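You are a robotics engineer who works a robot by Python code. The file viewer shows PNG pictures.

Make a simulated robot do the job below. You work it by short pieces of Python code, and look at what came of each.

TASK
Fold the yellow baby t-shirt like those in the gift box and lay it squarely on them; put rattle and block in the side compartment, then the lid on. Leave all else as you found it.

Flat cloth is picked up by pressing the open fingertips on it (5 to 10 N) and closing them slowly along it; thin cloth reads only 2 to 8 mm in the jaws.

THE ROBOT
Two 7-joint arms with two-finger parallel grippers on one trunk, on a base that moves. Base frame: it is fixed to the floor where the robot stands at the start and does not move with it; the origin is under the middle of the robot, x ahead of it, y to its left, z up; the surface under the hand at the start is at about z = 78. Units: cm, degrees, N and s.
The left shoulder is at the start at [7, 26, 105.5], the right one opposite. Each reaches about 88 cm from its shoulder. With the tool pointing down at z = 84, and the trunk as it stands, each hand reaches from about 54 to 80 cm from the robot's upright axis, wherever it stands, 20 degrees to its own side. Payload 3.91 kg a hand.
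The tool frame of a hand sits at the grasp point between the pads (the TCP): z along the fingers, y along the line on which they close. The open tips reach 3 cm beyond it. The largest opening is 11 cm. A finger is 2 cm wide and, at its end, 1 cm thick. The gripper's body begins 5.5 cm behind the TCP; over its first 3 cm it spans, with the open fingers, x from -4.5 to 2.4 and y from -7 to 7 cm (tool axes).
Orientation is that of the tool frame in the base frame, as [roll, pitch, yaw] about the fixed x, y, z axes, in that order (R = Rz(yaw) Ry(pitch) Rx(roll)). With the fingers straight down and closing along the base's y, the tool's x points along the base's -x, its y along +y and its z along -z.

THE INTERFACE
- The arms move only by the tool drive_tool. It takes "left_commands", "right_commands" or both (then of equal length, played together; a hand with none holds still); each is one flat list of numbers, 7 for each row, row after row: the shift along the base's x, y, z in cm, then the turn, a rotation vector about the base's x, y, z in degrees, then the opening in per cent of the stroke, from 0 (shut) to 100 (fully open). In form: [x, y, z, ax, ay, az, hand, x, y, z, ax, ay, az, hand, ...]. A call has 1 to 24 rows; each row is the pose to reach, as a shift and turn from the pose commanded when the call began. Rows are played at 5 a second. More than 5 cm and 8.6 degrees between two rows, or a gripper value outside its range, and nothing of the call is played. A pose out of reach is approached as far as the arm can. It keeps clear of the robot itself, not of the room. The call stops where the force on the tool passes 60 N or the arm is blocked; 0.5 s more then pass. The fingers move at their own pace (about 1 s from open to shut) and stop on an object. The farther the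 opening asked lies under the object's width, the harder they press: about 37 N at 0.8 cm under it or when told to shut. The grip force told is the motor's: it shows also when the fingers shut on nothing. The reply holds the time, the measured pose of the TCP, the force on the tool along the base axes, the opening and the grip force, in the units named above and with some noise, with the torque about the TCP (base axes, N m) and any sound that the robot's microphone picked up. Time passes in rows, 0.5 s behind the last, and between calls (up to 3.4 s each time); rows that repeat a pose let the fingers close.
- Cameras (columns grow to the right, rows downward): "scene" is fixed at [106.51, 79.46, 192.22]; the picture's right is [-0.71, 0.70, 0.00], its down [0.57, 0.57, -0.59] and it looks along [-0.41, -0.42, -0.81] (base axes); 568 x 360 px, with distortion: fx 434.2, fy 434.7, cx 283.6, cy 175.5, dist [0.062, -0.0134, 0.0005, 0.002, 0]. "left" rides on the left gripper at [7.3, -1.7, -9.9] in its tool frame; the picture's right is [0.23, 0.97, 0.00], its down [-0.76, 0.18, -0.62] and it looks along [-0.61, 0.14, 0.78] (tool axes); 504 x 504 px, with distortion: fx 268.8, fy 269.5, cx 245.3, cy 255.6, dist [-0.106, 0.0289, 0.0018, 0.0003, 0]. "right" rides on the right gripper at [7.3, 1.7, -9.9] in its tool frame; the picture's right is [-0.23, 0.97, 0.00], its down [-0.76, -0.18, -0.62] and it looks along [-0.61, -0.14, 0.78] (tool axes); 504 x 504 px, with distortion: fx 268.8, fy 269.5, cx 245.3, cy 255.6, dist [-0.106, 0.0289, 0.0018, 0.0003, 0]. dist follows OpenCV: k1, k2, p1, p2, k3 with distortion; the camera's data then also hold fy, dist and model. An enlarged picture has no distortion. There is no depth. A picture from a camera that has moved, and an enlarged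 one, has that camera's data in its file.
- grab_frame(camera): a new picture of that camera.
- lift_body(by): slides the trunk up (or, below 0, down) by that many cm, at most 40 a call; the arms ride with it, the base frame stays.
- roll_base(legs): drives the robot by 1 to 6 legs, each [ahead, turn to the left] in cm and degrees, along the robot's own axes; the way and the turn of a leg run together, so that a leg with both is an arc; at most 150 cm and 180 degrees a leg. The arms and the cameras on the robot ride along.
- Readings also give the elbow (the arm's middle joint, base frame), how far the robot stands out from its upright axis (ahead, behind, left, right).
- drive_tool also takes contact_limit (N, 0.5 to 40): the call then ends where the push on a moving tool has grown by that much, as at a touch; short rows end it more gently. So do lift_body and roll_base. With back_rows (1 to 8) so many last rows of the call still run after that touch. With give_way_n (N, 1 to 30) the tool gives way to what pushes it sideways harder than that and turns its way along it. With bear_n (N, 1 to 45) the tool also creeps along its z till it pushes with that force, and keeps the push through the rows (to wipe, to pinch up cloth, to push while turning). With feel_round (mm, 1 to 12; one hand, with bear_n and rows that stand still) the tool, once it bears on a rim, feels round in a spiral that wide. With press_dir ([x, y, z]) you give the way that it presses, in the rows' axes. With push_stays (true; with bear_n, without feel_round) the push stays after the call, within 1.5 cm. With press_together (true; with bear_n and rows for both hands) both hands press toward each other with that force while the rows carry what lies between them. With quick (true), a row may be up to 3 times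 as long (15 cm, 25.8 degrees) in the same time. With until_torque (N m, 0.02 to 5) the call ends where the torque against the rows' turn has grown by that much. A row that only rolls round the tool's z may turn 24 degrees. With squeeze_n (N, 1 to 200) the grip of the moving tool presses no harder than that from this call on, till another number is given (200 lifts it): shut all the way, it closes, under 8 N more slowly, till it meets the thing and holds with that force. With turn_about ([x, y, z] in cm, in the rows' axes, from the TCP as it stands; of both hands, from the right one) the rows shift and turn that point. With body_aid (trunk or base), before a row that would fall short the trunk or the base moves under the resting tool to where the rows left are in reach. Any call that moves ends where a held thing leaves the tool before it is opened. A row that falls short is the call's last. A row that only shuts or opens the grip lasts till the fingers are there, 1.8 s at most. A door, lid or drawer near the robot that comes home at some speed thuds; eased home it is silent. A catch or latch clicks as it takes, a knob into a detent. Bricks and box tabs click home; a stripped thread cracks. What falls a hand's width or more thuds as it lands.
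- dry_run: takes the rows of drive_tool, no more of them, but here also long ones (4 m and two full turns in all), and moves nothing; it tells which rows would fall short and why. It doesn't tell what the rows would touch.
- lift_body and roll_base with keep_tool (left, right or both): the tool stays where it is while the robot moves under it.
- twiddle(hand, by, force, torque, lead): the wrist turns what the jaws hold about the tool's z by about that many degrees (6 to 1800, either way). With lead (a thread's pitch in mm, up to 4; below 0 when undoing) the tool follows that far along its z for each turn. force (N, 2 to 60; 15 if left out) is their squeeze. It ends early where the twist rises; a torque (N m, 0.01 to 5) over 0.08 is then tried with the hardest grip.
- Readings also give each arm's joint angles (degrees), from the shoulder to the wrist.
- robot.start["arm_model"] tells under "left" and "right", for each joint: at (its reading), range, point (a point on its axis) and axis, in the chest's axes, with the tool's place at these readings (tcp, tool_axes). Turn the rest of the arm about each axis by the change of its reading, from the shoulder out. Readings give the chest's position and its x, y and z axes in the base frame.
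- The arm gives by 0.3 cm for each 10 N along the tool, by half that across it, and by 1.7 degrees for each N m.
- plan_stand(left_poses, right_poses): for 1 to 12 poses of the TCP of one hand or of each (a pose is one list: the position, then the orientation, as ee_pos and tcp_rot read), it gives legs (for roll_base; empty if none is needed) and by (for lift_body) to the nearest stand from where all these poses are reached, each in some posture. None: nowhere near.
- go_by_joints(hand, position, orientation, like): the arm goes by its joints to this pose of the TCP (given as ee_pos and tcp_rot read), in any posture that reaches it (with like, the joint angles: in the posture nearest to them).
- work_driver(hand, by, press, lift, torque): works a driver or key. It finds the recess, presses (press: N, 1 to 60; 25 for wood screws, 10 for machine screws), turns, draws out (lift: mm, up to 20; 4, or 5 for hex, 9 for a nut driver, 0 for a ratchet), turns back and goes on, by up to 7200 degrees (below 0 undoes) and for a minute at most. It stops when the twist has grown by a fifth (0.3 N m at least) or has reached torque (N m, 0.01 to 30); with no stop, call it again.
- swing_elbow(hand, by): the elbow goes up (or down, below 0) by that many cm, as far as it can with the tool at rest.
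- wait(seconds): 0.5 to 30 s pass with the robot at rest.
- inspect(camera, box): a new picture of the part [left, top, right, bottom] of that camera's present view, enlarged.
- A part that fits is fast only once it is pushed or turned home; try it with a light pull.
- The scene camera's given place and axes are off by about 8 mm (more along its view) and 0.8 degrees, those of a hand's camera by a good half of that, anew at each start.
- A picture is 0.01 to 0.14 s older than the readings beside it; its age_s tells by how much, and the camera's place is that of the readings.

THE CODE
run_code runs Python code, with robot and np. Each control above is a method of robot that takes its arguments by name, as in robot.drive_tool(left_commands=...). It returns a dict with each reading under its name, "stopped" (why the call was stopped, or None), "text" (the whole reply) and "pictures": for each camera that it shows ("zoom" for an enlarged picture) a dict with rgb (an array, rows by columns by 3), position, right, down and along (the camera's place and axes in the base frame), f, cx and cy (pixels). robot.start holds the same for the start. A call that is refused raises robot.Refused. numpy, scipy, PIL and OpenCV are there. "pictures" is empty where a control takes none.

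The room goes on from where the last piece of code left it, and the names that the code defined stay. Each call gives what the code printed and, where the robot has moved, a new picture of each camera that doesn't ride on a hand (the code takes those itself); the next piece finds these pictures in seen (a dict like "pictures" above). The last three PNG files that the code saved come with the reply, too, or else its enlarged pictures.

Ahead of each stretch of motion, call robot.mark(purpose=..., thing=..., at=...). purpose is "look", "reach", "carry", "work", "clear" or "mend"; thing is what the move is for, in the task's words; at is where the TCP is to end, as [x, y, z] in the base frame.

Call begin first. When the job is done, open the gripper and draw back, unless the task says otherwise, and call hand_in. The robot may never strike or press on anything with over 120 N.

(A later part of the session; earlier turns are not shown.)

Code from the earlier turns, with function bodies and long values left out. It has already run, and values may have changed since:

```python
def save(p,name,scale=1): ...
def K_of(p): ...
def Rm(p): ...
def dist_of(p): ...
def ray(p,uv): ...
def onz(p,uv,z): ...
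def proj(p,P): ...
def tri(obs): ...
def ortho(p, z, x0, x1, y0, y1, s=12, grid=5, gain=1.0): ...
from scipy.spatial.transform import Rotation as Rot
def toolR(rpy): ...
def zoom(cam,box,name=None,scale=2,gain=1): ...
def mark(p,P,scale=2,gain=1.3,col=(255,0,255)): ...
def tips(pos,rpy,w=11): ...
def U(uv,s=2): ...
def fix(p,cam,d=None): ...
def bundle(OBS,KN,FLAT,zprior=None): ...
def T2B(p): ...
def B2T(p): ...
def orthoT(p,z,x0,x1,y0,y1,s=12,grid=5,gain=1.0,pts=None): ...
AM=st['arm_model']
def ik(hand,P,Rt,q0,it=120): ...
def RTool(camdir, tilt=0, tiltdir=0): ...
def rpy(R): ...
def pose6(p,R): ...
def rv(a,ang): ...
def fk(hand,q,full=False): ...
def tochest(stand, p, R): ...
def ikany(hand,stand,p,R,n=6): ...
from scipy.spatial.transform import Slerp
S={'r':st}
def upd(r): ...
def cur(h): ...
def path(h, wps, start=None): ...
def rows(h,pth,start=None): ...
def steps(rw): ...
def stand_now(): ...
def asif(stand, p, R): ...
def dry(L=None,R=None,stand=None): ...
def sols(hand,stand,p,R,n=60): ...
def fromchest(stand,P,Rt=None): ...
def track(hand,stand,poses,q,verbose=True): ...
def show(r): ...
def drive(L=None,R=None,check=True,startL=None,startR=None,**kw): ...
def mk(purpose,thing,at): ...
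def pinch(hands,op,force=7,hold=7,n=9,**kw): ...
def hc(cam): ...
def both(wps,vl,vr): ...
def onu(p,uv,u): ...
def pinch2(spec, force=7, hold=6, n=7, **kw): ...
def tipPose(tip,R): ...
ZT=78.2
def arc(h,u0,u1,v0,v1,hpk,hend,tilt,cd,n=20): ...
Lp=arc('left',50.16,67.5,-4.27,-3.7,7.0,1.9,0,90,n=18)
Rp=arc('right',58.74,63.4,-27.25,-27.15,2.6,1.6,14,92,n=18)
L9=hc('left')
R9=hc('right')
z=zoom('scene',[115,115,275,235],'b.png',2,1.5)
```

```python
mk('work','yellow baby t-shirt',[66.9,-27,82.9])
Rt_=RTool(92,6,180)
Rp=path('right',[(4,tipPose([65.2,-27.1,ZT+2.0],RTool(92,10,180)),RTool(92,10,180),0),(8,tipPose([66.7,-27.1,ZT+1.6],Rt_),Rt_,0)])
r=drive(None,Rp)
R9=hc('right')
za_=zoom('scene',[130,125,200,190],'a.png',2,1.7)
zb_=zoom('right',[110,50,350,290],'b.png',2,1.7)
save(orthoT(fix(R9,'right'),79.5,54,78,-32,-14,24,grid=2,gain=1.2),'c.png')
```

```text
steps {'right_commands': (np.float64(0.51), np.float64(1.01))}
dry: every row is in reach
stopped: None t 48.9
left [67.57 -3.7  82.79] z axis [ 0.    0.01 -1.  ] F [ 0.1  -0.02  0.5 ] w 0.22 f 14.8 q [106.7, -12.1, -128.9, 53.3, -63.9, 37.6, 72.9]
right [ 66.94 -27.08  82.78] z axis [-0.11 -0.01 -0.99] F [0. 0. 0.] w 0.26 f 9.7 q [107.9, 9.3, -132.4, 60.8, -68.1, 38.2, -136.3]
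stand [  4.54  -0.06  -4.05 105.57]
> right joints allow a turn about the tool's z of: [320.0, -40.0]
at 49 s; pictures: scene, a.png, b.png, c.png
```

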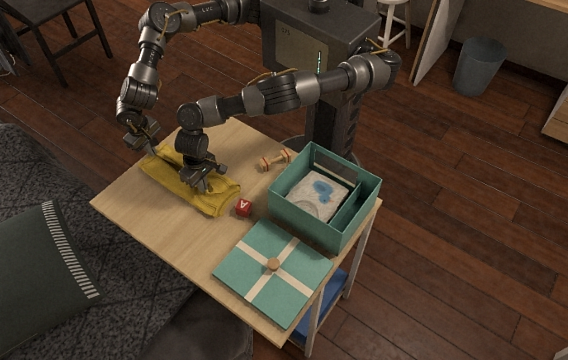

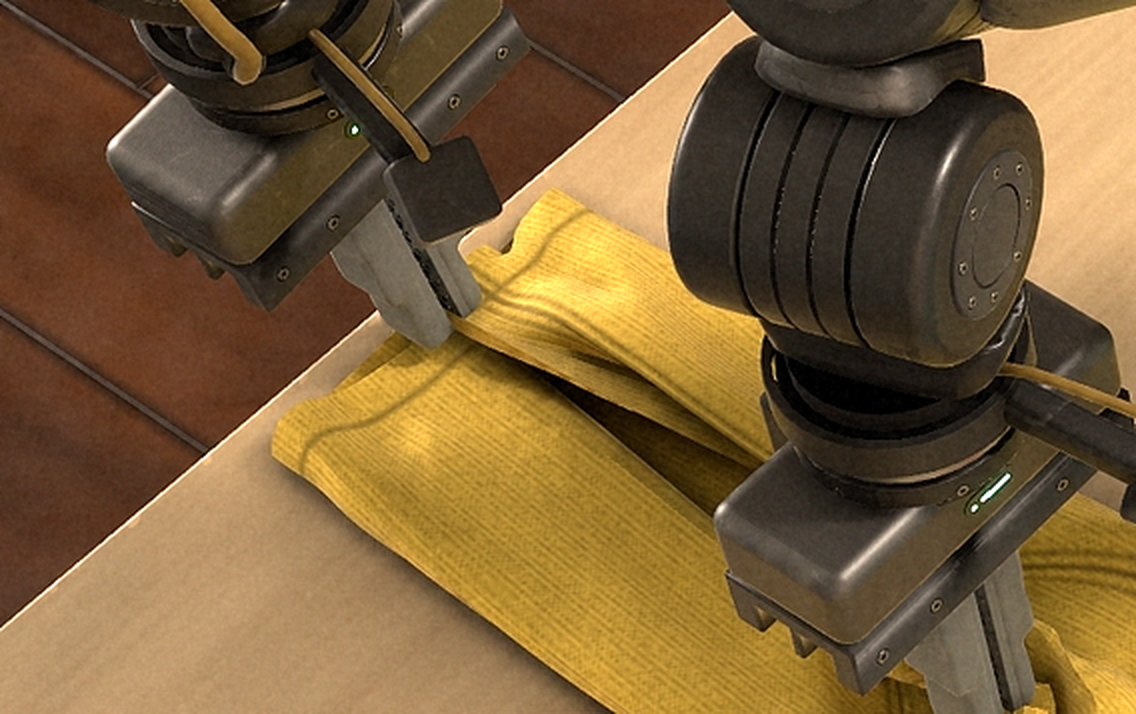

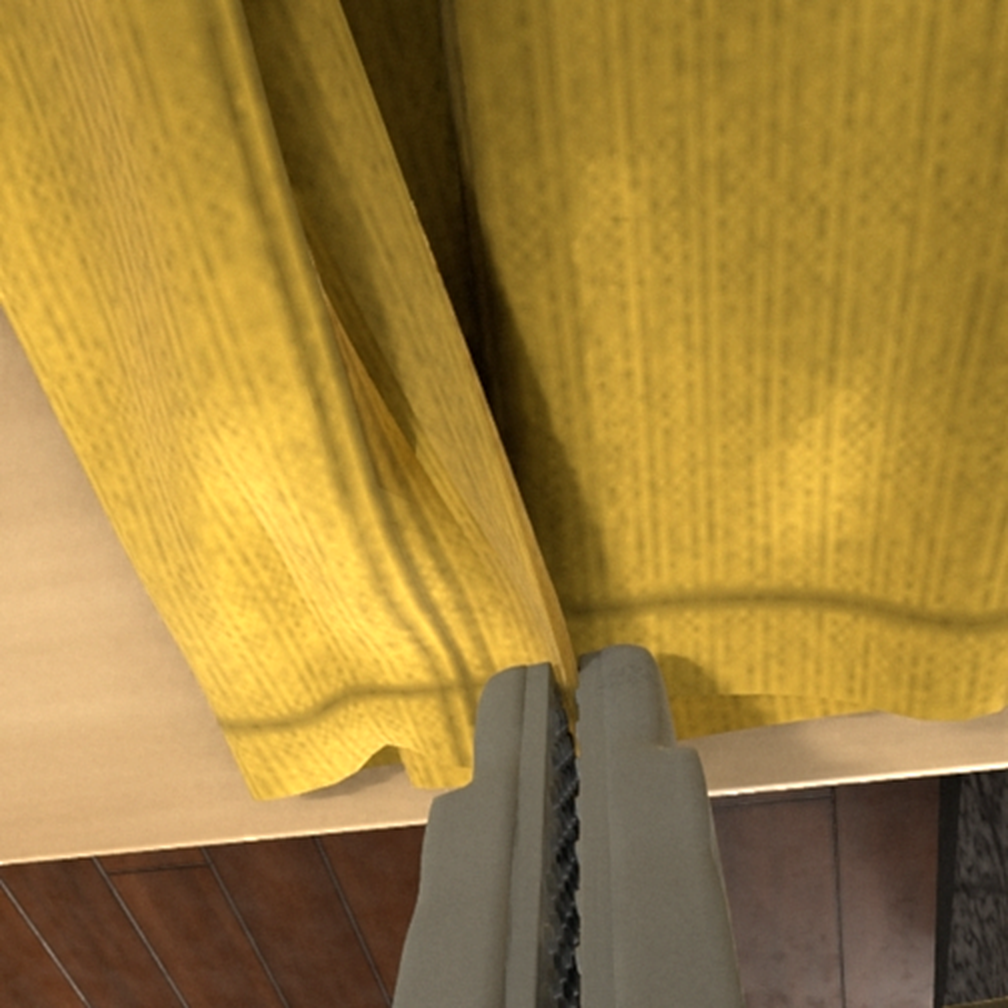

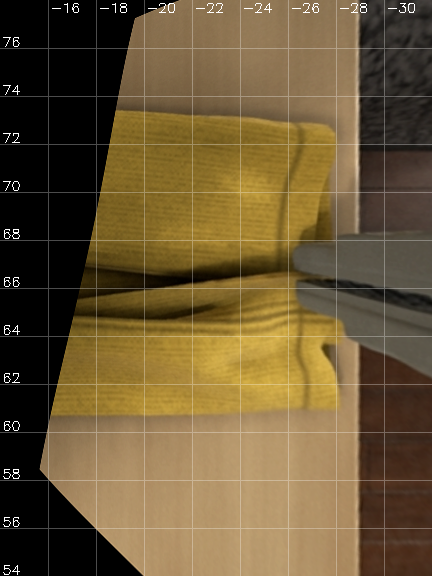

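```python
qR=np.array(S['r']['right_joint angles'])
np.set_printoptions(precision=0,suppress=True,linewidth=170)
for hd in(25,35,45):
    stn=(4.54,0,hd,105.5); print('heading',hd)
    ps=[([66.5,-24,90],RTool(180)),([66.5,-24,81.5],RTool(180)),([66.5,-11,93],RTool(180,20,-90)),([66.5,3,84],RTool(180,40,-90)),([66.5,-9,81.5],RTool(180)),([66.5,-5,105],RTool(190)),([59,15,112],RTool(250)),([58,27.4,112],RTool(270)),([58,27.4,100],RTool(270)),([44.5,27.4,87],RTool(270)),([44.5,7.7,81.5],RTool(200)),([46,39.5,87],RTool(180)),([65.5,11,81.5],RTool(270)),([57,39.5,87],RTool(270)),([75.7,30,83],RTool(200)),([50.6,30,97],RTool(200))]
    track('right',stn,ps,qR)
np.set_printoptions(precision=2,suppress=True,linewidth=160)
```

```text
heading 25
[ 66. -24.  90.] [ 141.   51. -144.  123.  -71.    8. -169.] err 8.2 margin 3 (j3) elbow [ 50. -38. 124.]
[ 66. -24.  82.] [ 128.   50. -144.  121.  -67.   -2. -169.] err 7.9 margin 3 (j3) elbow [ 53. -37. 119.]
[ 66. -11.  93.] [ 135.   22. -144.  109.  -68.   25. -169.] err 4.6 margin 3 (j3) elbow [ 52. -21. 129.]
[66.  3. 84.] [ 113.   -6. -144.   81.  -81.   31. -169.] err 5.7 margin 3 (j3) elbow [ 51.  -0. 118.]
[66. -9. 82.] [ 124.   32. -144.  110.  -52.   12. -169.] err 3.4 margin 3 (j3) elbow [ 56. -25. 122.]
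[ 66.  -5. 105.] [ 151.   25. -144.  106.  -52.   37. -169.] err 6.9 margin 3 (j3) elbow [ 45. -25. 135.]
[ 59  15 112] [ 127.   -1. -144.   45.   81.  112. -118.] err 3.6 margin 3 (j3) elbow [ 50.  -5. 126.]
[ 58.  27. 112.] [ 119.  -14. -144.   22.   69.  112. -147.] err 1.6 margin 3 (j3) elbow [ 47.   3. 121.]
[ 58.  27. 100.] [ 106.  -15. -144.   17.   81.  112. -138.] err 3.4 margin 3 (j3) elbow [ 49.   5. 113.]
[44. 27. 87.] [  96.  -20. -144.   28.   81.  112. -129.] err 9.8 margin 3 (j2) elbow [ 47.   7. 107.]
[44.  8. 82.] [  94.   -9. -144.   49.   81.  112.  -58.] err 19.4 margin 3 (j3) elbow [ 52.   2. 106.]
[46. 40. 87.] [  86.  -20. -144.    5.   81.  103.  -28.] err 16.1 margin 3 (j2) elbow [ 47.   7. 101.]
[66. 11. 82.] [  83.   -4. -144.    5.   81.  112. -161.] err 10.4 margin 3 (j3) elbow [53. -1. 98.]
[57. 40. 87.] [  89.  -20. -144.    5.   81.  111. -126.] err 12.5 margin 3 (j2) elbow [ 47.   7. 103.]
[76. 30. 83.] [  90.  -20. -144.    5.   81.  112.  -60.] err 22.3 margin 3 (j2) elbow [ 47.   7. 103.]
[51. 30. 97.] [ 106.  -20. -144.   23.   81.  112.  -61.] err 4.5 margin 3 (j2) elbow [ 47.   7. 113.]
heading 35
[ 66. -24.  90.] [ 146.   65. -144.  128.  -81.    6. -169.] err 9.1 margin 3 (j3) elbow [ 54. -38. 119.]
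[ 66. -24.  82.] [ 134.   69. -144.  129.  -81.   -6. -169.] err 7.8 margin 3 (j3) elbow [ 56. -38. 114.]
[ 66. -11.  93.] [ 139.   38. -144.  117.  -79.   22. -169.] err 3.8 margin 3 (j3) elbow [ 56. -22. 127.]
[66.  3. 84.] [ 115.    9. -144.   91.  -81.   30. -169.] err 3.4 margin 3 (j3) elbow [ 56.  -0. 119.]
[66. -9. 82.] [ 128.   50. -144.  118.  -62.    6. -169.] err 3.1 margin 3 (j3) elbow [ 59. -27. 119.]
[ 66.  -5. 105.] [ 157.   38. -144.  116.  -65.   33. -169.] err 6.8 margin 3 (j3) elbow [ 50. -27. 133.]
[ 59  15 112] [ 131.   11. -144.   57.   81.  112. -112.] err 6.6 margin 3 (j3) elbow [ 53.  -5. 128.]
[ 58.  27. 112.] [ 123.   -1. -144.   36.   81.  112. -132.] err 2.6 margin 3 (j3) elbow [ 51.   4. 124.]
[ 58.  27. 100.] [ 108.   -6. -144.   27.   81.  112. -132.] err 6.3 margin 3 (j3) elbow [ 51.   8. 115.]
[44. 27. 87.] [  95.  -20. -144.   27.   81.  112. -120.] err 12.0 margin 3 (j3) elbow [ 46.  15. 106.]
[44.  8. 82.] [  96.    2. -144.   60.   81.  112.  -53.] err 21.9 margin 3 (j3) elbow [ 56.   5. 107.]
[46. 40. 87.] [  88.  -20. -144.    5.   81.  112.  -41.] err 7.2 margin 3 (j2) elbow [ 45.  15. 102.]
[66. 11. 82.] [  82.   13. -144.   11.   81.  112. -161.] err 12.3 margin 3 (j3) elbow [59. -2. 98.]
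[57. 40. 87.] [  90.  -20. -144.    5.   81.  112. -115.] err 11.1 margin 3 (j2) elbow [ 45.  15. 103.]
[76. 30. 83.] [  87.    1. -144.    5.   81.  112.  -63.] err 13.6 margin 3 (j3) elbow [ 56.   5. 101.]
[51. 30. 97.] [ 107.  -14. -144.   29.   81.  112.  -54.] err 7.0 margin 3 (j3) elbow [ 48.  12. 114.]
heading 45
[ 66. -24.  90.] [ 167.   71. -144.  141.  -81.   22. -169.] err 20.1 margin 3 (j1) elbow [ 57. -34. 119.]
[ 66. -24.  82.] [  65.   93.  -50.  136.  -81.    5. -169.] err 18.3 margin 3 (j5) elbow [ 55. -39. 107.]
[ 66. -11.  93.] [ -24.  144.    5.  123.  -61.   26. -169.] err 5.4 margin 3 (j2) elbow [ 54. -18. 132.]
[66.  3. 84.] [ -63.  144.   41.  104.  -81.   21. -169.] err 5.6 margin 3 (j1) elbow [ 63.  -7. 118.]
[66. -9. 82.] [ -33.  144.  -16.  122.  -22.   12. -169.] err 4.5 margin 3 (j2) elbow [ 57. -16. 129.]
[ 66.  -5. 105.] [  -4.  144.    6.  121.  -51.   37. -169.] err 6.1 margin 3 (j2) elbow [ 47. -25. 136.]
[ 59  15 112] [ -27.  144.   66.  127.  -67.   32. -169.] err 16.7 margin 3 (j2) elbow [ 53. -17. 134.]
[ 58.  27. 112.] [ -59.  144.   56.   63.   81.  112. -121.] err 16.7 margin 3 (j2) elbow [ 62.  -8. 121.]
[ 58.  27. 100.] [ -63.  144.   55.   64.   81.  112. -127.] err 18.8 margin 3 (j1) elbow [ 63.  -7. 118.]
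[44. 27. 87.] [ -63.  144.   48.   83.   81.  112. -116.] err 28.8 margin 3 (j1) elbow [ 63.  -7. 118.]
[44.  8. 82.] [-63. 144.  32.  89.  81. 112. -54.] err 27.3 margin 3 (j1) elbow [ 63.  -7. 118.]
[46. 40. 87.] [-63. 144.  41.  78.  81. 112. -37.] err 35.4 margin 3 (j1) elbow [ 63.  -7. 118.]
[66. 11. 82.] [ -63.  144.   -6.   59.   81.   86. -169.] err 18.6 margin 3 (j1) elbow [ 64.  -9. 117.]
[57. 40. 87.] [ -63.  144.   29.   64.   81.   97. -147.] err 32.1 margin 3 (j1) elbow [ 63.  -8. 117.]
[76. 30. 83.] [ -63.  144.   -1.   49.   81.   73. -108.] err 25.5 margin 3 (j1) elbow [ 64.  -9. 117.]
[51. 30. 97.] [-63. 144.  62.  73.  81. 112. -46.] err 23.2 margin 3 (j1) elbow [ 63.  -7. 119.]
at 49 s; pictures: none, as the robot has not moved
```

```python
def track2(hand,seq,q,sub=6):
    # seq: (stand,p,R) key poses, interpolated
    rg=np.array(AM[hand]['range']); prev=None
    for stn,p,R in seq:
        if prev is None: out=track(hand,stn,[(p,R)],q,False); worst=out[-1][1]; q=out[-1][0]
        else:
            sl=Slerp([0,1],Rot.from_matrix([prev[2],R])); worst=0
            for s in np.linspace(0,1,sub+1)[1:]:
                s_=tuple(np.array(prev[0])*(1-s)+np.array(stn)*s)
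                q,e=track(hand,s_,[(np.array(prev[1])*(1-s)+np.array(p)*s,sl(s).as_matrix())],q,False)[-1]; worst=max(worst,e)
        prev=(stn,p,R); mg=np.minimum(q-rg[:,0],rg[:,1]-q)
        print(np.round(stn[2:]),np.round(p),np.round(q),'err %.1f margin %.0f (j%d)'%(worst,mg.min(),mg.argmin()+1),'elbow',np.round(fromchest(stn,fk(hand,q,True)[2][3])))
    return q
s0=stand_now()
for hd in(20,30,40):
    stn=(4.54,0,hd,105.5); print('heading',hd)
    ps=[([66.5,-24,90],RTool(0)),([66.5,-24,81.5],RTool(0)),([66.5,-11,93],RTool(0,20,-90)),([66.5,3,84],RTool(0,40,-90)),([66.5,-9,81.5],RTool(0)),([66.5,-5,105],RTool(10)),([59,15,112],RTool(70)),([58,27.4,112],RTool(90)),([58,27.4,100],RTool(90)),([44.5,27.4,87],RTool(90)),([44.5,7.7,81.5],RTool(-25)),([46,39.5,87],RTool(0)),([65.5,11,81.5],RTool(90)),([57,39.5,87],RTool(90)),([75.7,30,83],RTool(0)),([50.6,30,97],RTool(0))]
    track2('right',[(s0,*cur('right')),(s0,[66.5,-24,90],RTool(0))]+[(stn,p,R) for p,R in ps],qR,4)
```

```text
heading 20
[ -4. 106.] [ 67. -27.  83.] [ 108.    9. -134.   60.  -67.   40. -137.] err 0.0 margin 13 (j3) elbow [ 46. -33. 115.]
[ -4. 106.] [ 66. -24.  90.] [ 116.   11. -127.   69.  -69.   35.  -38.] err 0.0 margin 15 (j5) elbow [ 44. -34. 120.]
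[ 20. 106.] [ 66. -24.  90.] [ 130.   50. -134.  101.  -74.   22.  -26.] err 0.0 margin 10 (j5) elbow [ 49. -41. 121.]
[ 20. 106.] [ 66. -24.  82.] [ 116.   53. -128.  101.  -71.   12.  -25.] err 0.0 margin 13 (j5) elbow [ 51. -41. 115.]
[ 20. 106.] [ 66. -11.  93.] [ 129.   15. -142.   91.  -74.   34.  -13.] err 0.0 margin 5 (j3) elbow [ 51. -19. 127.]
[ 20. 106.] [66.  3. 84.] [ 111.  -11. -144.   68.  -81.   36.  -11.] err 3.3 margin 3 (j3) elbow [ 50.  -2. 116.]
[ 20. 106.] [66. -9. 82.] [ 112.   33. -125.   97.  -66.   16.   -9.] err 0.0 margin 18 (j5) elbow [ 56. -29. 116.]
[ 20. 106.] [ 66.  -5. 105.] [ 139.   18. -136.   83.  -71.   49.  -26.] err 0.0 margin 11 (j3) elbow [ 47. -22. 132.]
[ 20. 106.] [ 59  15 112] [ 143.  -12. -142.   62.  -59.   74.  -71.] err 0.0 margin 5 (j3) elbow [ 39.  -5. 133.]
[ 20. 106.] [ 58.  27. 112.] [ 139.  -20. -144.   51.  -32.   77.  -63.] err 2.9 margin 3 (j2) elbow [ 38.   0. 130.]
[ 20. 106.] [ 58.  27. 100.] [ 132.  -20. -144.   60.  -29.   64.  -59.] err 2.5 margin 3 (j2) elbow [ 41.   1. 127.]
[ 20. 106.] [44. 27. 87.] [ 116.  -20. -112.   77.  -65.   31.  -61.] err 0.9 margin 3 (j2) elbow [ 44.   3. 120.]
[ 20. 106.] [44.  8. 82.] [ 112.    7. -113.  121.  -62.    9.   68.] err 0.0 margin 22 (j5) elbow [ 54. -11. 119.]
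[ 20. 106.] [46. 40. 87.] [ 97. -20. -84.  59. -81.   2.  10.] err 7.1 margin 3 (j2) elbow [ 47.   5. 110.]
[ 20. 106.] [66. 11. 82.] [ 108.    4. -125.   73.  -63.   27.  -90.] err 2.7 margin 21 (j5) elbow [ 54. -10. 116.]
[ 20. 106.] [57. 40. 87.] [ 115.  -20. -144.   57.  -12.   46.  -49.] err 8.9 margin 3 (j2) elbow [ 46.   3. 118.]
[ 20. 106.] [76. 30. 83.] [ 100.  -16. -144.   29.  -37.   59.   13.] err 9.5 margin 3 (j3) elbow [ 49.   2. 109.]
[ 20. 106.] [51. 30. 97.] [ 127.  -20. -120.   65.  -60.   49.   20.] err 4.8 margin 3 (j2) elbow [ 42.   2. 125.]
heading 30
[ -4. 106.] [ 67. -27.  83.] [ 108.    9. -134.   60.  -67.   40. -137.] err 0.0 margin 13 (j3) elbow [ 46. -33. 115.]
[ -4. 106.] [ 66. -24.  90.] [ 116.   11. -127.   69.  -69.   35.  -38.] err 0.0 margin 15 (j5) elbow [ 44. -34. 120.]
[ 30. 106.] [ 66. -24.  90.] [ 145.   65. -144.  109.  -81.   18.  -25.] err 0.4 margin 3 (j3) elbow [ 51. -42. 118.]
[ 30. 106.] [ 66. -24.  82.] [ 126.   70. -133.  109.  -78.    8.  -25.] err 0.0 margin 6 (j5) elbow [ 53. -43. 112.]
[ 30. 106.] [ 66. -11.  93.] [ 135.   30. -145.  103.  -77.   30.   -7.] err 0.0 margin 2 (j3) elbow [ 55. -21. 127.]
[ 30. 106.] [66.  3. 84.] [ 113.    3. -144.   80.  -81.   34.   -3.] err 2.3 margin 3 (j3) elbow [ 55.  -1. 118.]
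[ 30. 106.] [66. -9. 82.] [ 116.   49. -127.  108.  -69.   11.   -5.] err 0.0 margin 15 (j5) elbow [ 58. -30. 116.]
[ 30. 106.] [ 66.  -5. 105.] [ 146.   32. -139.   95.  -75.   44.  -22.] err 0.0 margin 8 (j3) elbow [ 50. -25. 132.]
[ 30. 106.] [ 59  15 112] [ 146.    2. -137.   76.  -68.   64.  -68.] err 0.0 margin 10 (j3) elbow [ 43.  -7. 136.]
[ 30. 106.] [ 58.  27. 112.] [ 140.  -14. -144.   55.  -54.   75.  -78.] err 1.7 margin 3 (j3) elbow [ 40.   3. 132.]
[ 30. 106.] [ 58.  27. 100.] [ 128.  -10. -133.   61.  -64.   56.  -80.] err 0.5 margin 13 (j2) elbow [ 45.   4. 127.]
[ 30. 106.] [44. 27. 87.] [ 117.   -8. -114.   91.  -62.   27.  -51.] err 0.0 margin 15 (j2) elbow [ 49.   4. 121.]
[ 30. 106.] [44.  8. 82.] [ 113.   16. -116.  132.  -62.    5.   77.] err 0.0 margin 12 (j4) elbow [ 58.  -9. 119.]
[ 30. 106.] [46. 40. 87.] [ 104.  -20. -100.   52.  -81.   18.   13.] err 2.5 margin 3 (j2) elbow [ 45.  11. 113.]
[ 30. 106.] [66. 11. 82.] [ 111.   20. -125.   88.  -63.   20.  -83.] err 0.0 margin 21 (j5) elbow [ 59. -11. 117.]
[ 30. 106.] [57. 40. 87.] [ 113.  -20. -144.   51.  -35.   52.  -59.] err 3.3 margin 3 (j2) elbow [ 45.  10. 117.]
[ 30. 106.] [76. 30. 83.] [ 103.   -8. -144.   38.  -43.   52.    9.] err 6.3 margin 3 (j3) elbow [ 52.   5. 112.]
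[ 30. 106.] [51. 30. 97.] [ 126.  -11. -121.   70.  -65.   46.   22.] err 3.0 margin 12 (j2) elbow [ 45.   5. 126.]
heading 40
[ -4. 106.] [ 67. -27.  83.] [ 108.    9. -134.   60.  -67.   40. -137.] err 0.0 margin 13 (j3) elbow [ 46. -33. 115.]
[ -4. 106.] [ 66. -24.  90.] [ 116.   11. -127.   69.  -69.   35.  -38.] err 0.0 margin 15 (j5) elbow [ 44. -34. 120.]
[ 40. 106.] [ 66. -24.  90.] [ 167.   88. -144.  126.  -81.    9.  -11.] err 18.3 margin 3 (j1) elbow [ 53. -42. 108.]
[ 40. 106.] [ 66. -24.  82.] [ -7. 116. -20. 117. -55.  12. -22.] err 0.0 margin 27 (j4) elbow [ 53. -39. 121.]
[ 40. 106.] [ 66. -11.  93.] [-33. 141.  19. 114. -72.  28.  -2.] err 0.0 margin 6 (j2) elbow [ 56. -21. 129.]
[ 40. 106.] [66.  3. 84.] [-63. 144.  47. 103. -81.  19.   7.] err 7.6 margin 3 (j1) elbow [ 62. -12. 118.]
[ 40. 106.] [66. -9. 82.] [-41. 124.  21. 118. -56.  11.  -1.] err 3.1 margin 23 (j2) elbow [ 59. -28. 120.]
[ 40. 106.] [ 66.  -5. 105.] [-19. 141.  23. 105. -70.  44. -17.] err 0.0 margin 6 (j2) elbow [ 51. -25. 133.]
[ 40. 106.] [ 59  15 112] [-39. 144.  70. 100. -81.  40. -55.] err 5.3 margin 3 (j2) elbow [ 56. -17. 130.]
[ 40. 106.] [ 58.  27. 112.] [-56. 144.  92.  97. -81.  27. -70.] err 11.6 margin 3 (j2) elbow [ 60. -13. 124.]
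[ 40. 106.] [ 58.  27. 100.] [-63. 144.  94. 102. -81.  17. -70.] err 11.2 margin 3 (j1) elbow [ 61. -12. 120.]
[ 40. 106.] [44. 27. 87.] [-63. 144.  65. 125. -44.   9. -50.] err 14.4 margin 3 (j1) elbow [ 62. -12. 119.]
[ 40. 106.] [44.  8. 82.] [-63. 144.  59. 141. -58.   4.  75.] err 10.4 margin 3 (j1) elbow [ 62. -12. 119.]
[ 40. 106.] [46. 40. 87.] [-63. 144.  98. 115. -64.   1.  27.] err 23.9 margin 3 (j1) elbow [ 61. -12. 121.]
[ 40. 106.] [66. 11. 82.] [-63. 144.  48. 103. -59.  15. -76.] err 14.7 margin 3 (j1) elbow [ 62. -12. 118.]
[ 40. 106.] [57. 40. 87.] [-63. 144.  70. 107. -45.   5. -63.] err 19.0 margin 3 (j1) elbow [ 62. -12. 119.]
[ 40. 106.] [76. 30. 83.] [-63. 144.  48.  90. -38.  14.   9.] err 17.0 margin 3 (j1) elbow [ 62. -12. 118.]
[ 40. 106.] [51. 30. 97.] [-63. 144.  92. 113. -81.  21.  33.] err 13.9 margin 3 (j1) elbow [ 61. -12. 120.]
at 49 s; pictures: none, as the robot has not moved
```

```python
mk('clear','yellow baby t-shirt',[66.5,-23,92])
Lp=path('left',[(4,[68.6,-3.7,82.9],RTool(90),18),(7,[69.6,-3.7,85.5],RTool(90),24),(13,[62,4,99],RTool(90),40),(24,[40,27,110],RTool(100),60)])
Rp=path('right',[(4,[67.8,-27.1,82.8],RTool(92,4,180),18),(7,[68.8,-27.1,85],RTool(92),24),(10,[68,-26.5,89],RTool(85),30),(24,[66,-25,93],RTool(0),45)])
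r=drive(Lp,Rp)
R10=hc('right'); save(R10,'a.png',2)
z=zoom('scene',[125,130,265,235],'b.png',2,1.5); Z10=z
save(orthoT(fix(z,'scene'),79.2,52,80,-32,12,24,gain=1.4,grid=2),'c.png')
```

```text
steps {'left_commands': (np.float64(3.55), np.float64(0.91)), 'right_commands': (np.float64(1.65), np.float64(6.07))}
dry: every row is in reach
stopped: None t 54.8
left [ 39.98  27.02 110.03] z axis [-0.01 -0.   -1.  ] F [0.23 0.17 0.5 ] w 6.71 f 0.1 q [162.6, 43.4, -117.2, 129.1, -80.8, 55.4, 91.4]
right [ 66.02 -25.05  93.03] z axis [ 0. -0. -1.] F [ 0.27 -0.24 -0.2 ] w 4.86 f 0.1 q [119.3, 12.1, -126.4, 70.4, -71.7, 36.6, -39.1]
stand [  4.54  -0.06  -4.05 105.45]
> left joints allow a turn about the tool's z of: [260.0, -80.0]
> right joints allow a turn about the tool's z of: [210.0, -140.0]
at 55 s; pictures: scene, a.png, b.png, c.png
```

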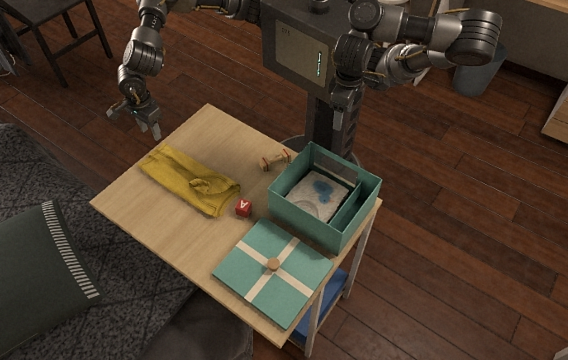

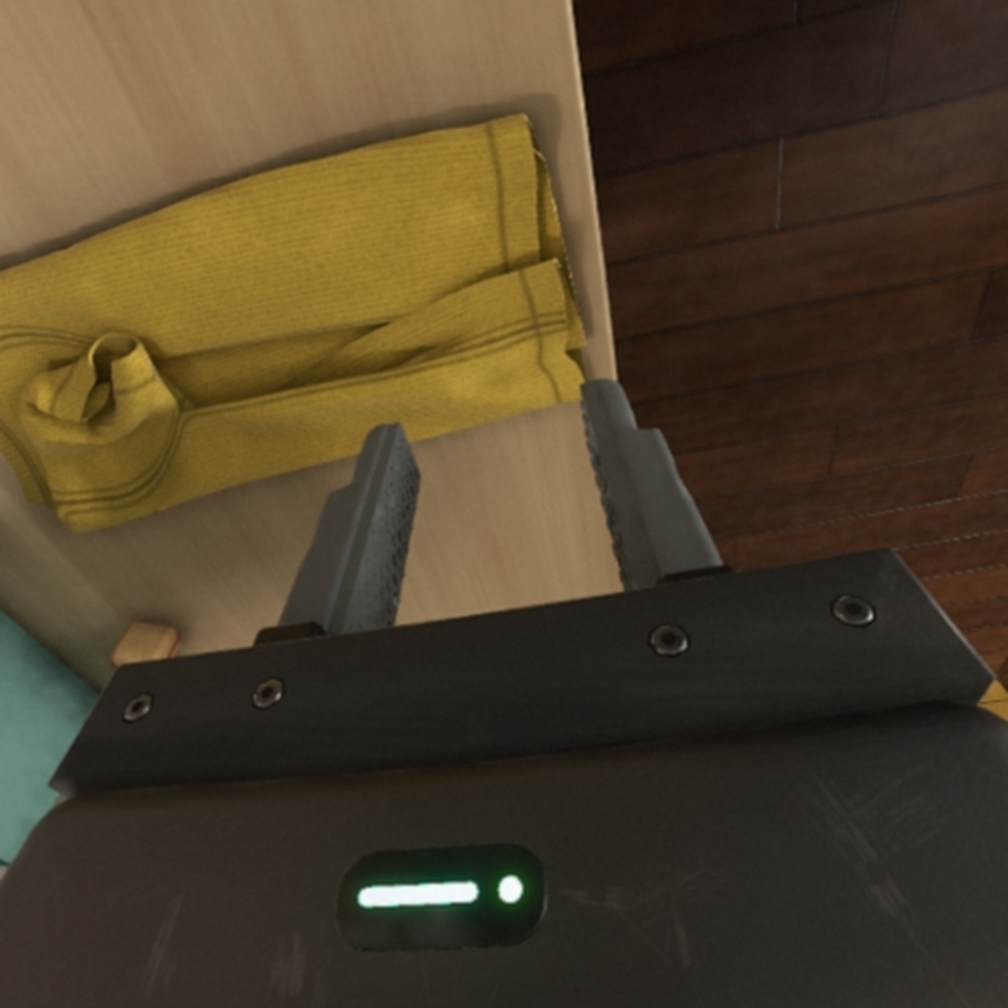

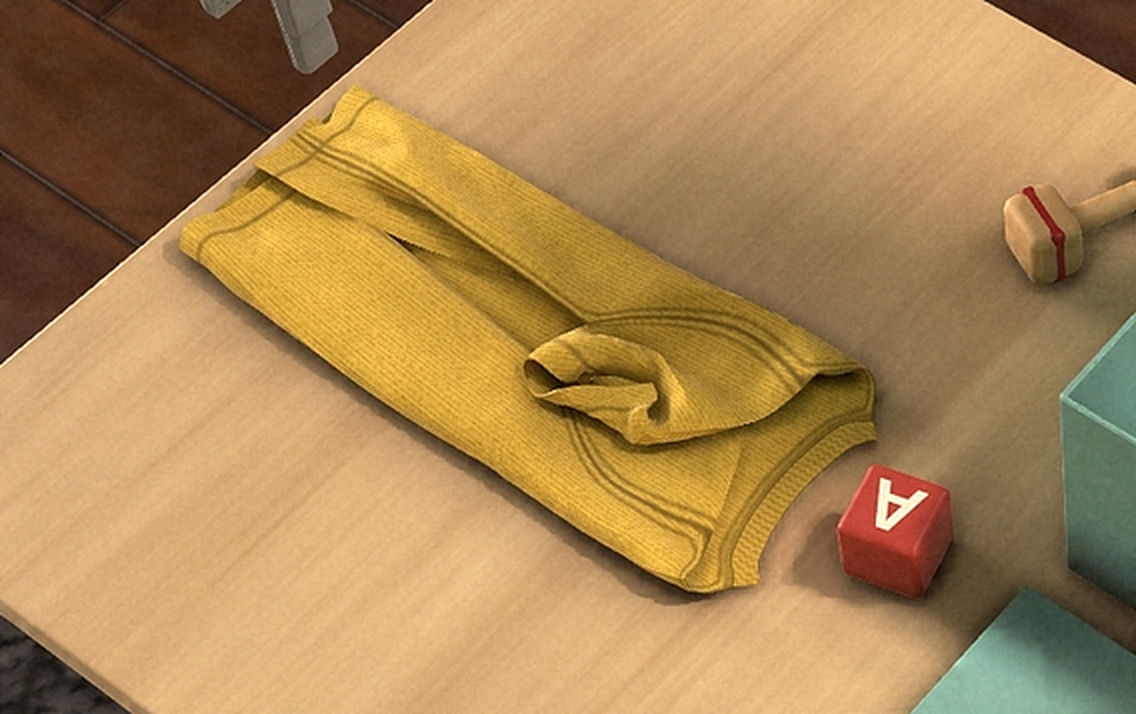

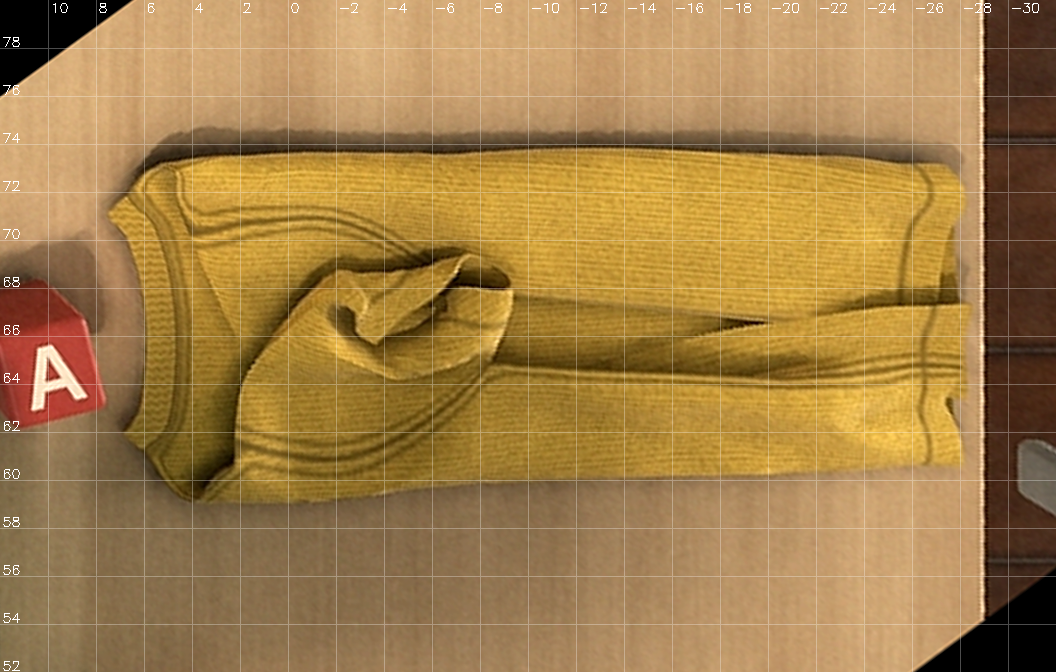

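```python
za_=zoom('scene',[180,168,225,205],'a.png',2,1.7)
zb_=zoom('right',[0,140,120,270],'b.png',2,1.6)
L10=hc('left'); save(L10,'c.png',2)
```

```text
at 55 s; pictures: a.png, b.png, c.png
```

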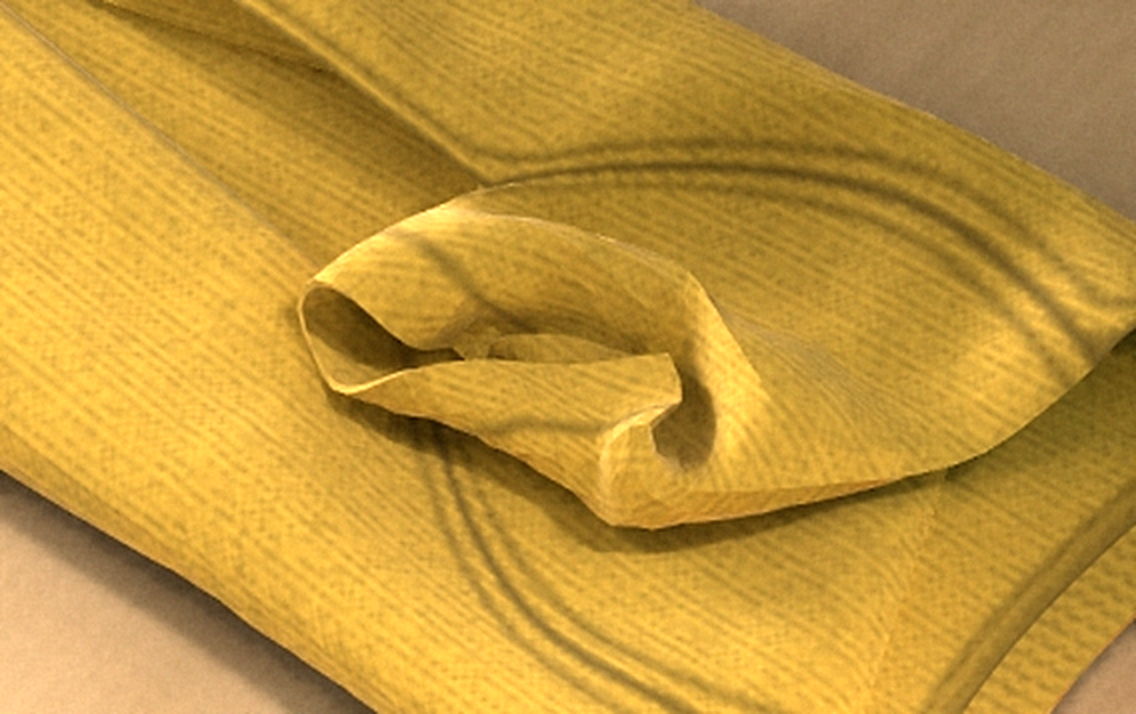

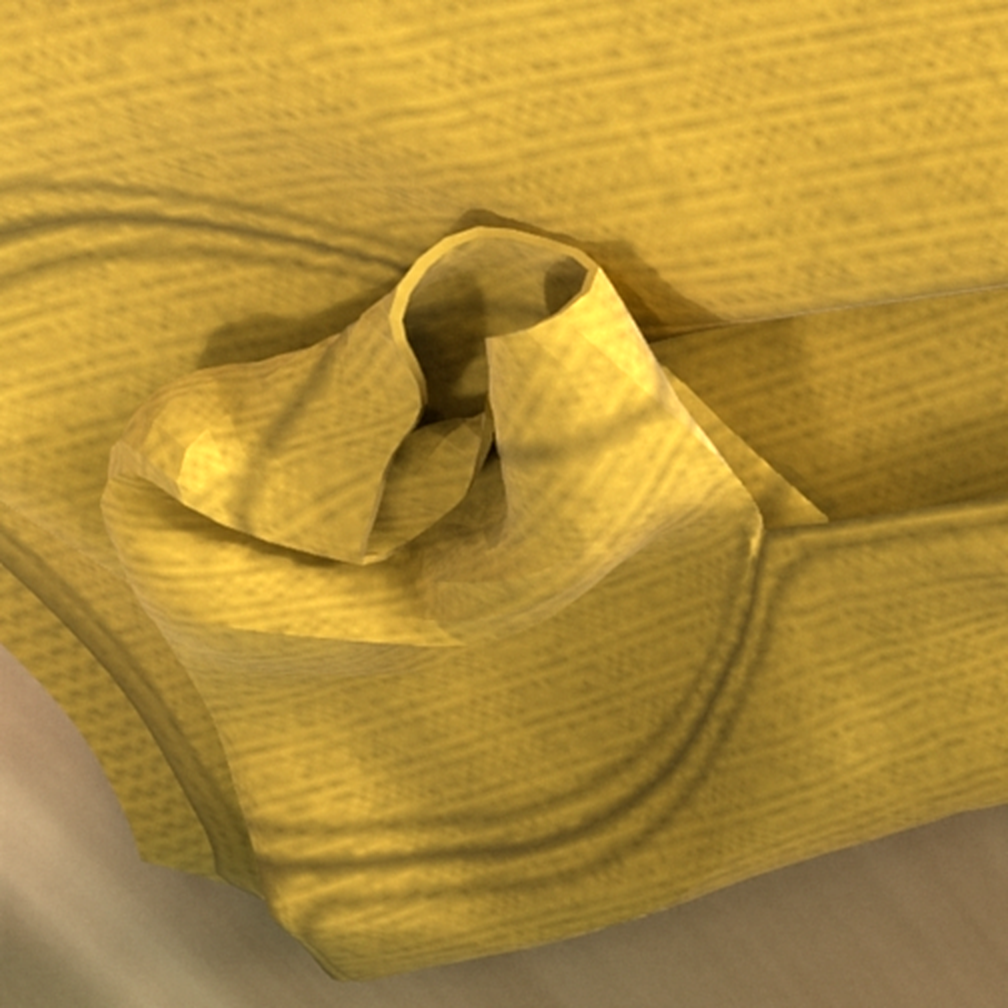

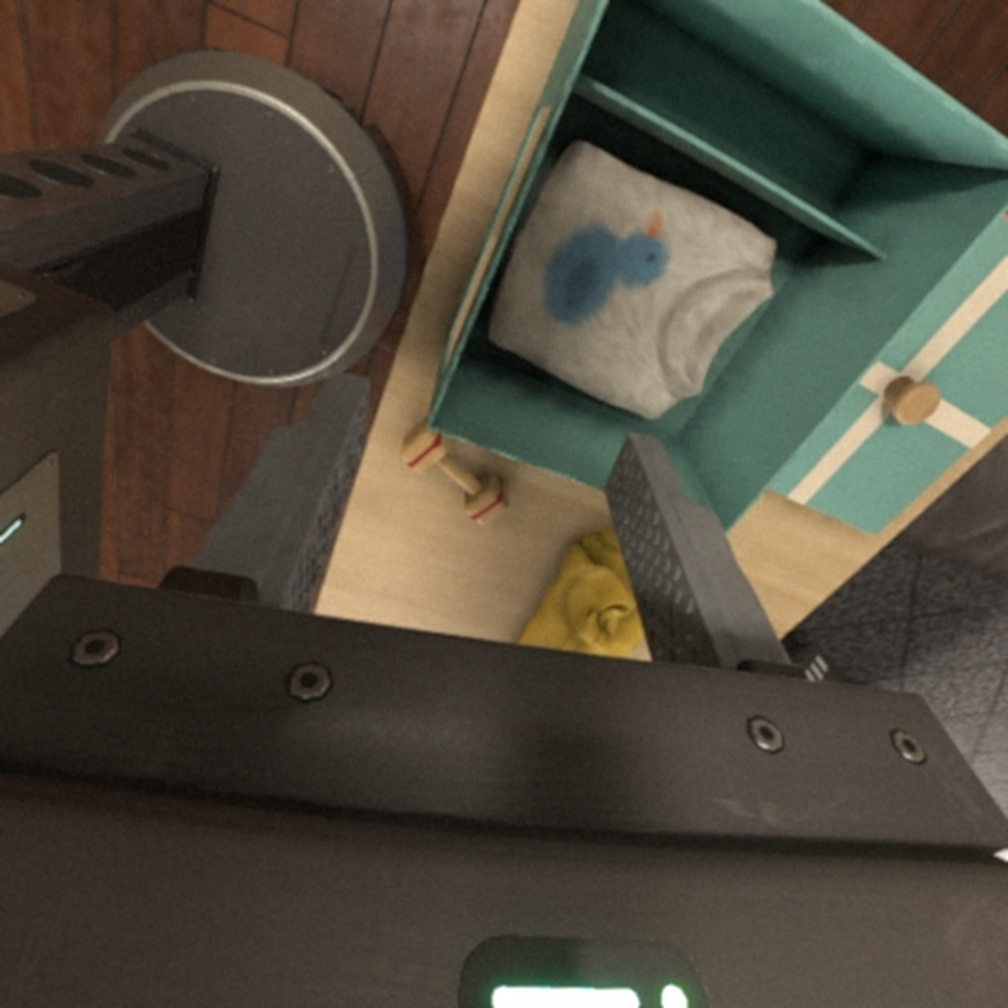

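```python
s=fix(za_,'scene'); rr=fix(zb_,'right')
for n,(p,q) in {'tip':((668,353),(364,561)),'ring -v':((315,281),(597,268)),'ring far':((337,391),(440,243)),'ring kink':((405,346),(489,339)),'armpit':((483,185),(762,530)),'ridge':((689,273),(462,644)),'fold corner':((610,520),(125,440)),'edge mid':((450,362),(420,400))}.items():
    X,res=tri([(s,U(p)),(rr,U(q))]); print(n,B2T(X),np.round(res,2))
save(np.hstack([orthoT(s,80.3,60,74,-12,2,40,grid=1,gain=1.5),orthoT(rr,80.3,60,74,-12,2,40,grid=1,gain=1.5)]),'a.png')
```

```text
tip [66.09 -3.11 79.95] [0.07 0.07]
ring -v [68.68 -8.78 79.95] [0.31 0.31]
ring far [69.69 -7.07 79.78] [0.01 0.01]
ring kink [68.42 -6.8  79.77] [0.05 0.05]
armpit [65.06 -8.26 79.34] [0.07 0.07]
ridge [64.76 -3.77 80.2 ] [0.05 0.05]
fold corner [68.75 -1.62 80.06] [0.31 0.31]
edge mid [68.19 -5.77 80.14] [0.13 0.13]
at 55 s; pictures: a.png
```

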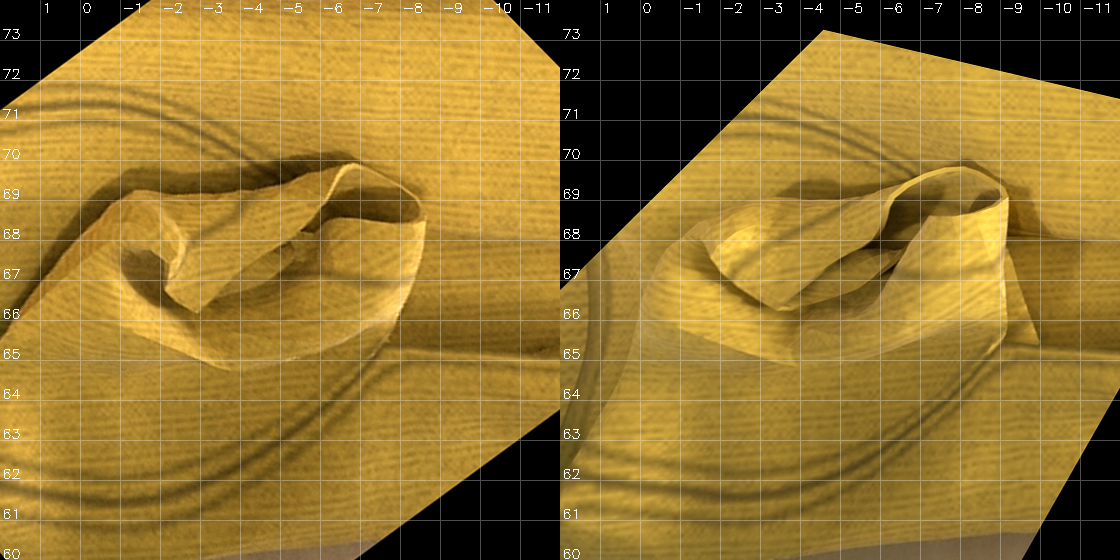

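```python
qR=np.array(S['r']['right_joint angles']); s0=stand_now()
for hd,cz in((28,113),(33,115),(33,122)):
    stn=(4.54,0,hd,cz); print('heading',hd,cz)
    ps=[([66.5,-24,93],RTool(0)),([66.5,-24,81.5],RTool(0)),([66.5,-13,91],RTool(0,15,-90)),([66.5,-2,84],RTool(0,35,-90)),([66.5,-11,81.5],RTool(0)),([66.5,-5,105],RTool(10)),([59,15,112],RTool(70)),([58,27.4,112],RTool(90)),([58,27.4,100],RTool(90)),([44.5,27.4,87],RTool(90)),([44.5,7.7,81.5],RTool(-25)),([46,39.5,87],RTool(0)),([65.5,11,81.5],RTool(90)),([57,39.5,87],RTool(90))]
    track2('right',[(s0,*cur('right'))]+[(stn,p,R) for p,R in ps],qR,5)
```

```text
heading 28 113
[ -4. 105.] [ 66. -25.  93.] [ 120.   12. -130.   70.  -69.   39.  -39.] err 0.0 margin 15 (j5) elbow [ 43. -34. 123.]
[ 28 113] [ 66. -24.  93.] [ 132.   65. -136.  108.  -79.   13.  -24.] err 0.0 margin 5 (j5) elbow [ 52. -42. 123.]
[ 28 113] [ 66. -24.  82.] [ 105.   68. -123.  104.  -71.    1.  -27.] err 0.0 margin 13 (j5) elbow [ 54. -42. 116.]
[ 28 113] [ 66. -13.  91.] [ 121.   38. -137.  105.  -74.   16.   -5.] err 0.0 margin 10 (j5) elbow [ 58. -26. 127.]
[ 28 113] [66. -2. 84.] [ 105.    5. -146.   78.  -77.   29.   -3.] err 0.0 margin 1 (j3) elbow [ 56.  -4. 120.]
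[ 28 113] [ 66. -11.  82.] [ 103.   49. -122.  103.  -66.    3.  -10.] err 0.0 margin 18 (j5) elbow [ 59. -31. 117.]
[ 28 113] [ 66.  -5. 105.] [ 136.   35. -132.   99.  -72.   34.  -16.] err 0.0 margin 12 (j5) elbow [ 53. -26. 135.]
[ 28 113] [ 59  15 112] [ 137.    6. -128.   83.  -66.   50.  -60.] err 0.0 margin 18 (j5) elbow [ 48.  -8. 140.]
[ 28 113] [ 58.  27. 112.] [ 132.  -17. -142.   54.  -58.   69.  -80.] err 0.0 margin 5 (j3) elbow [ 42.   5. 135.]
[ 28 113] [ 58.  27. 100.] [ 119.  -10. -127.   62.  -64.   45.  -79.] err 0.0 margin 13 (j2) elbow [ 48.   4. 129.]
[ 28 113] [44. 27. 87.] [ 107.  -11. -115.   87.  -63.   18.  -54.] err 0.0 margin 12 (j2) elbow [ 50.   6. 122.]
[ 28 113] [44.  8. 82.] [ 102.   13. -118.  126.  -63.   -5.   71.] err 0.0 margin 18 (j4) elbow [ 58.  -8. 119.]
[ 28 113] [46. 40. 87.] [ 92. -20. -93.  50. -81.   3.   9.] err 3.3 margin 3 (j2) elbow [ 46.  10. 114.]
[ 28 113] [66. 11. 82.] [ 100.   17. -123.   82.  -62.   14.  -86.] err 0.0 margin 22 (j5) elbow [ 59. -10. 118.]
[ 28 113] [57. 40. 87.] [ 106.  -20. -144.   51.  -31.   43.  -59.] err 4.5 margin 3 (j2) elbow [ 46.   9. 120.]
heading 33 115
[ -4. 105.] [ 66. -25.  93.] [ 120.   12. -130.   70.  -69.   39.  -39.] err 0.0 margin 15 (j5) elbow [ 43. -34. 123.]
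[ 33 115] [ 66. -24.  93.] [ 136.   75. -138.  111.  -83.    9.  -25.] err 0.0 margin 1 (j5) elbow [ 52. -43. 122.]
[ 33 115] [ 66. -24.  82.] [ 102.   77. -120.  106.  -71.   -3.  -29.] err 0.0 margin 13 (j5) elbow [ 54. -42. 116.]
[ 33 115] [ 66. -13.  91.] [ 121.   46. -138.  109.  -76.   12.   -3.] err 0.0 margin 8 (j5) elbow [ 60. -26. 127.]
[ 33 115] [66. -2. 84.] [ 104.   13. -145.   84.  -77.   24.    2.] err 0.0 margin 2 (j3) elbow [ 59.  -4. 122.]
[ 33 115] [ 66. -11.  82.] [ 100.   58. -121.  106.  -67.   -1.  -10.] err 0.0 margin 17 (j5) elbow [ 60. -32. 117.]
[ 33 115] [ 66.  -5. 105.] [ 137.   43. -134.  106.  -74.   29.  -13.] err 0.0 margin 10 (j5) elbow [ 56. -27. 135.]
[ 33 115] [ 59  15 112] [ 137.   14. -127.   92.  -66.   44.  -55.] err 0.0 margin 18 (j5) elbow [ 51.  -9. 141.]
[ 33 115] [ 58.  27. 112.] [ 131.   -7. -134.   64.  -65.   57.  -80.] err 0.0 margin 13 (j3) elbow [ 46.   4. 138.]
[ 33 115] [ 58.  27. 100.] [ 118.   -2. -125.   72.  -65.   37.  -74.] err 0.0 margin 19 (j5) elbow [ 51.   4. 131.]
[ 33 115] [44. 27. 87.] [ 105.   -5. -116.   92.  -62.   14.  -50.] err 0.0 margin 18 (j2) elbow [ 52.   7. 123.]
[ 33 115] [44.  8. 82.] [  99.   18. -120.  129.  -63.  -10.   74.] err 0.0 margin 15 (j4) elbow [ 60.  -6. 119.]
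[ 33 115] [46. 40. 87.] [  94.  -20. -104.   47.  -78.   13.   12.] err 1.2 margin 3 (j2) elbow [ 45.  14. 116.]
[ 33 115] [66. 11. 82.] [  98.   25. -122.   87.  -62.    9.  -84.] err 0.0 margin 22 (j5) elbow [ 61. -10. 119.]
[ 33 115] [57. 40. 87.] [ 102.  -20. -144.   45.  -43.   45.  -65.] err 1.9 margin 3 (j2) elbow [ 46.  13. 120.]
heading 33 122
[ -4. 105.] [ 66. -25.  93.] [ 120.   12. -130.   70.  -69.   39.  -39.] err 0.0 margin 15 (j5) elbow [ 43. -34. 123.]
[ 33 122] [ 66. -24.  93.] [ 115.   77. -127.  109.  -77.    1.  -27.] err 0.0 margin 7 (j5) elbow [ 53. -43. 125.]
[ 33 122] [ 66. -24.  82.] [  83.   74. -111.  100.  -63.   -7.  -32.] err 0.0 margin 21 (j5) elbow [ 55. -41. 119.]
[ 33 122] [ 66. -13.  91.] [ 108.   48. -133.  106.  -74.    4.   -3.] err 0.0 margin 10 (j5) elbow [ 61. -26. 129.]
[ 33 122] [66. -2. 84.] [  94.   13. -142.   75.  -76.   19.    0.] err 0.0 margin 5 (j3) elbow [ 59.  -3. 122.]
[ 33 122] [ 66. -11.  82.] [  87.   56. -116.  100.  -62.   -6.  -15.] err 0.0 margin 22 (j5) elbow [ 60. -31. 119.]
[ 33 122] [ 66.  -5. 105.] [ 127.   47. -129.  108.  -72.   20.  -11.] err 0.0 margin 12 (j5) elbow [ 58. -27. 137.]
[ 33 122] [ 59  15 112] [ 129.   17. -123.   97.  -65.   34.  -51.] err 0.0 margin 19 (j5) elbow [ 54.  -9. 144.]
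[ 33 122] [ 58.  27. 112.] [ 124.   -3. -127.   70.  -65.   45.  -75.] err 0.0 margin 19 (j5) elbow [ 49.   3. 141.]
[ 33 122] [ 58.  27. 100.] [ 110.   -1. -123.   72.  -64.   28.  -73.] err 0.0 margin 20 (j5) elbow [ 53.   4. 133.]
[ 33 122] [44. 27. 87.] [  95.   -5. -116.   87.  -63.    6.  -54.] err 0.0 margin 18 (j2) elbow [ 53.   8. 124.]
[ 33 122] [44.  8. 82.] [  87.   19. -120.  121.  -64.  -18.   67.] err 0.0 margin 20 (j5) elbow [ 60.  -6. 118.]
[ 33 122] [46. 40. 87.] [  84.  -20. -101.   42.  -77.    2.    6.] err 1.5 margin 3 (j2) elbow [ 45.  14. 118.]
[ 33 122] [66. 11. 82.] [  89.   23. -120.   80.  -60.    4.  -89.] err 0.0 margin 24 (j5) elbow [ 61.  -9. 120.]
[ 33 122] [57. 40. 87.] [  93.  -20. -144.   40.  -43.   39.  -68.] err 2.4 margin 3 (j2) elbow [ 46.  13. 121.]
at 55 s; pictures: none, as the robot has not moved
```

```python
mk('reach','yellow baby t-shirt',[66.5,-23.8,81.6])
r=upd(robot.lift_body(by=12,keep_tool='right')); show(r)
r=upd(robot.roll_base(legs=[[0,33]],keep_tool='right')); show(r)
R11=hc('right')
z=zoom('scene',[125,130,265,235],None)
save(np.hstack([orthoT(fix(z,'scene'),79.2,56,78,-32,-12,26,gain=1.4,grid=2),orthoT(fix(R11,'right'),79.2,56,78,-32,-12,26,gain=1.3,grid=2)]),'a.png')
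dry(R=[([66.5,-23.8,81.5],RTool(0)),([66.5,-20,88],RTool(0,8,-90)),([66.5,-11,91],RTool(0,20,-90)),([66.5,-2,84],RTool(0,35,-90)),([66.5,-2,92],RTool(0,10,-90)),([66.5,-11,81.5],RTool(0)),([66.5,-5,105],RTool(10)),([59,15,112],RTool(70)),([58,27.4,112],RTool(90)),([58,27.4,100],RTool(90)),([44.5,27.4,87],RTool(90))])
```

```text
stopped: None t 57.1
left [ 40.    26.99 122.01] z axis [-0.01 -0.   -1.  ] F [0.13 0.18 0.3 ] w 6.71 f 0.0 q [162.7, 43.2, -117.6, 129.1, -80.5, 55.3, 91.5]
right [ 66.06 -25.01  92.93] z axis [ 0. -0. -1.] F [-0.03 -0.2   0.2 ] w 4.86 f 0.0 q [107.3, 14.0, -125.9, 73.1, -64.0, 24.9, -34.6]
stand [  4.54  -0.06  -4.05 117.44]
stopped: None t 62.7
left [ 18.66  41.92 122.02] z axis [-0. -0. -1.] F [-0.07  0.21  0.2 ] w 6.71 f 0.1 q [162.4, 43.5, -116.9, 129.3, -81.0, 55.1, 91.4]
right [ 66.48 -24.03  92.99] z axis [ 0.  0. -1.] F [0.11 0.08 0.1 ] w 4.86 f 0.0 q [125.2, 69.5, -133.5, 110.2, -76.5, 7.3, -24.3]
stand [  5.04  -0.47  29.75 117.48]
every row is in reach
at 63 s; pictures: scene, a.png
```

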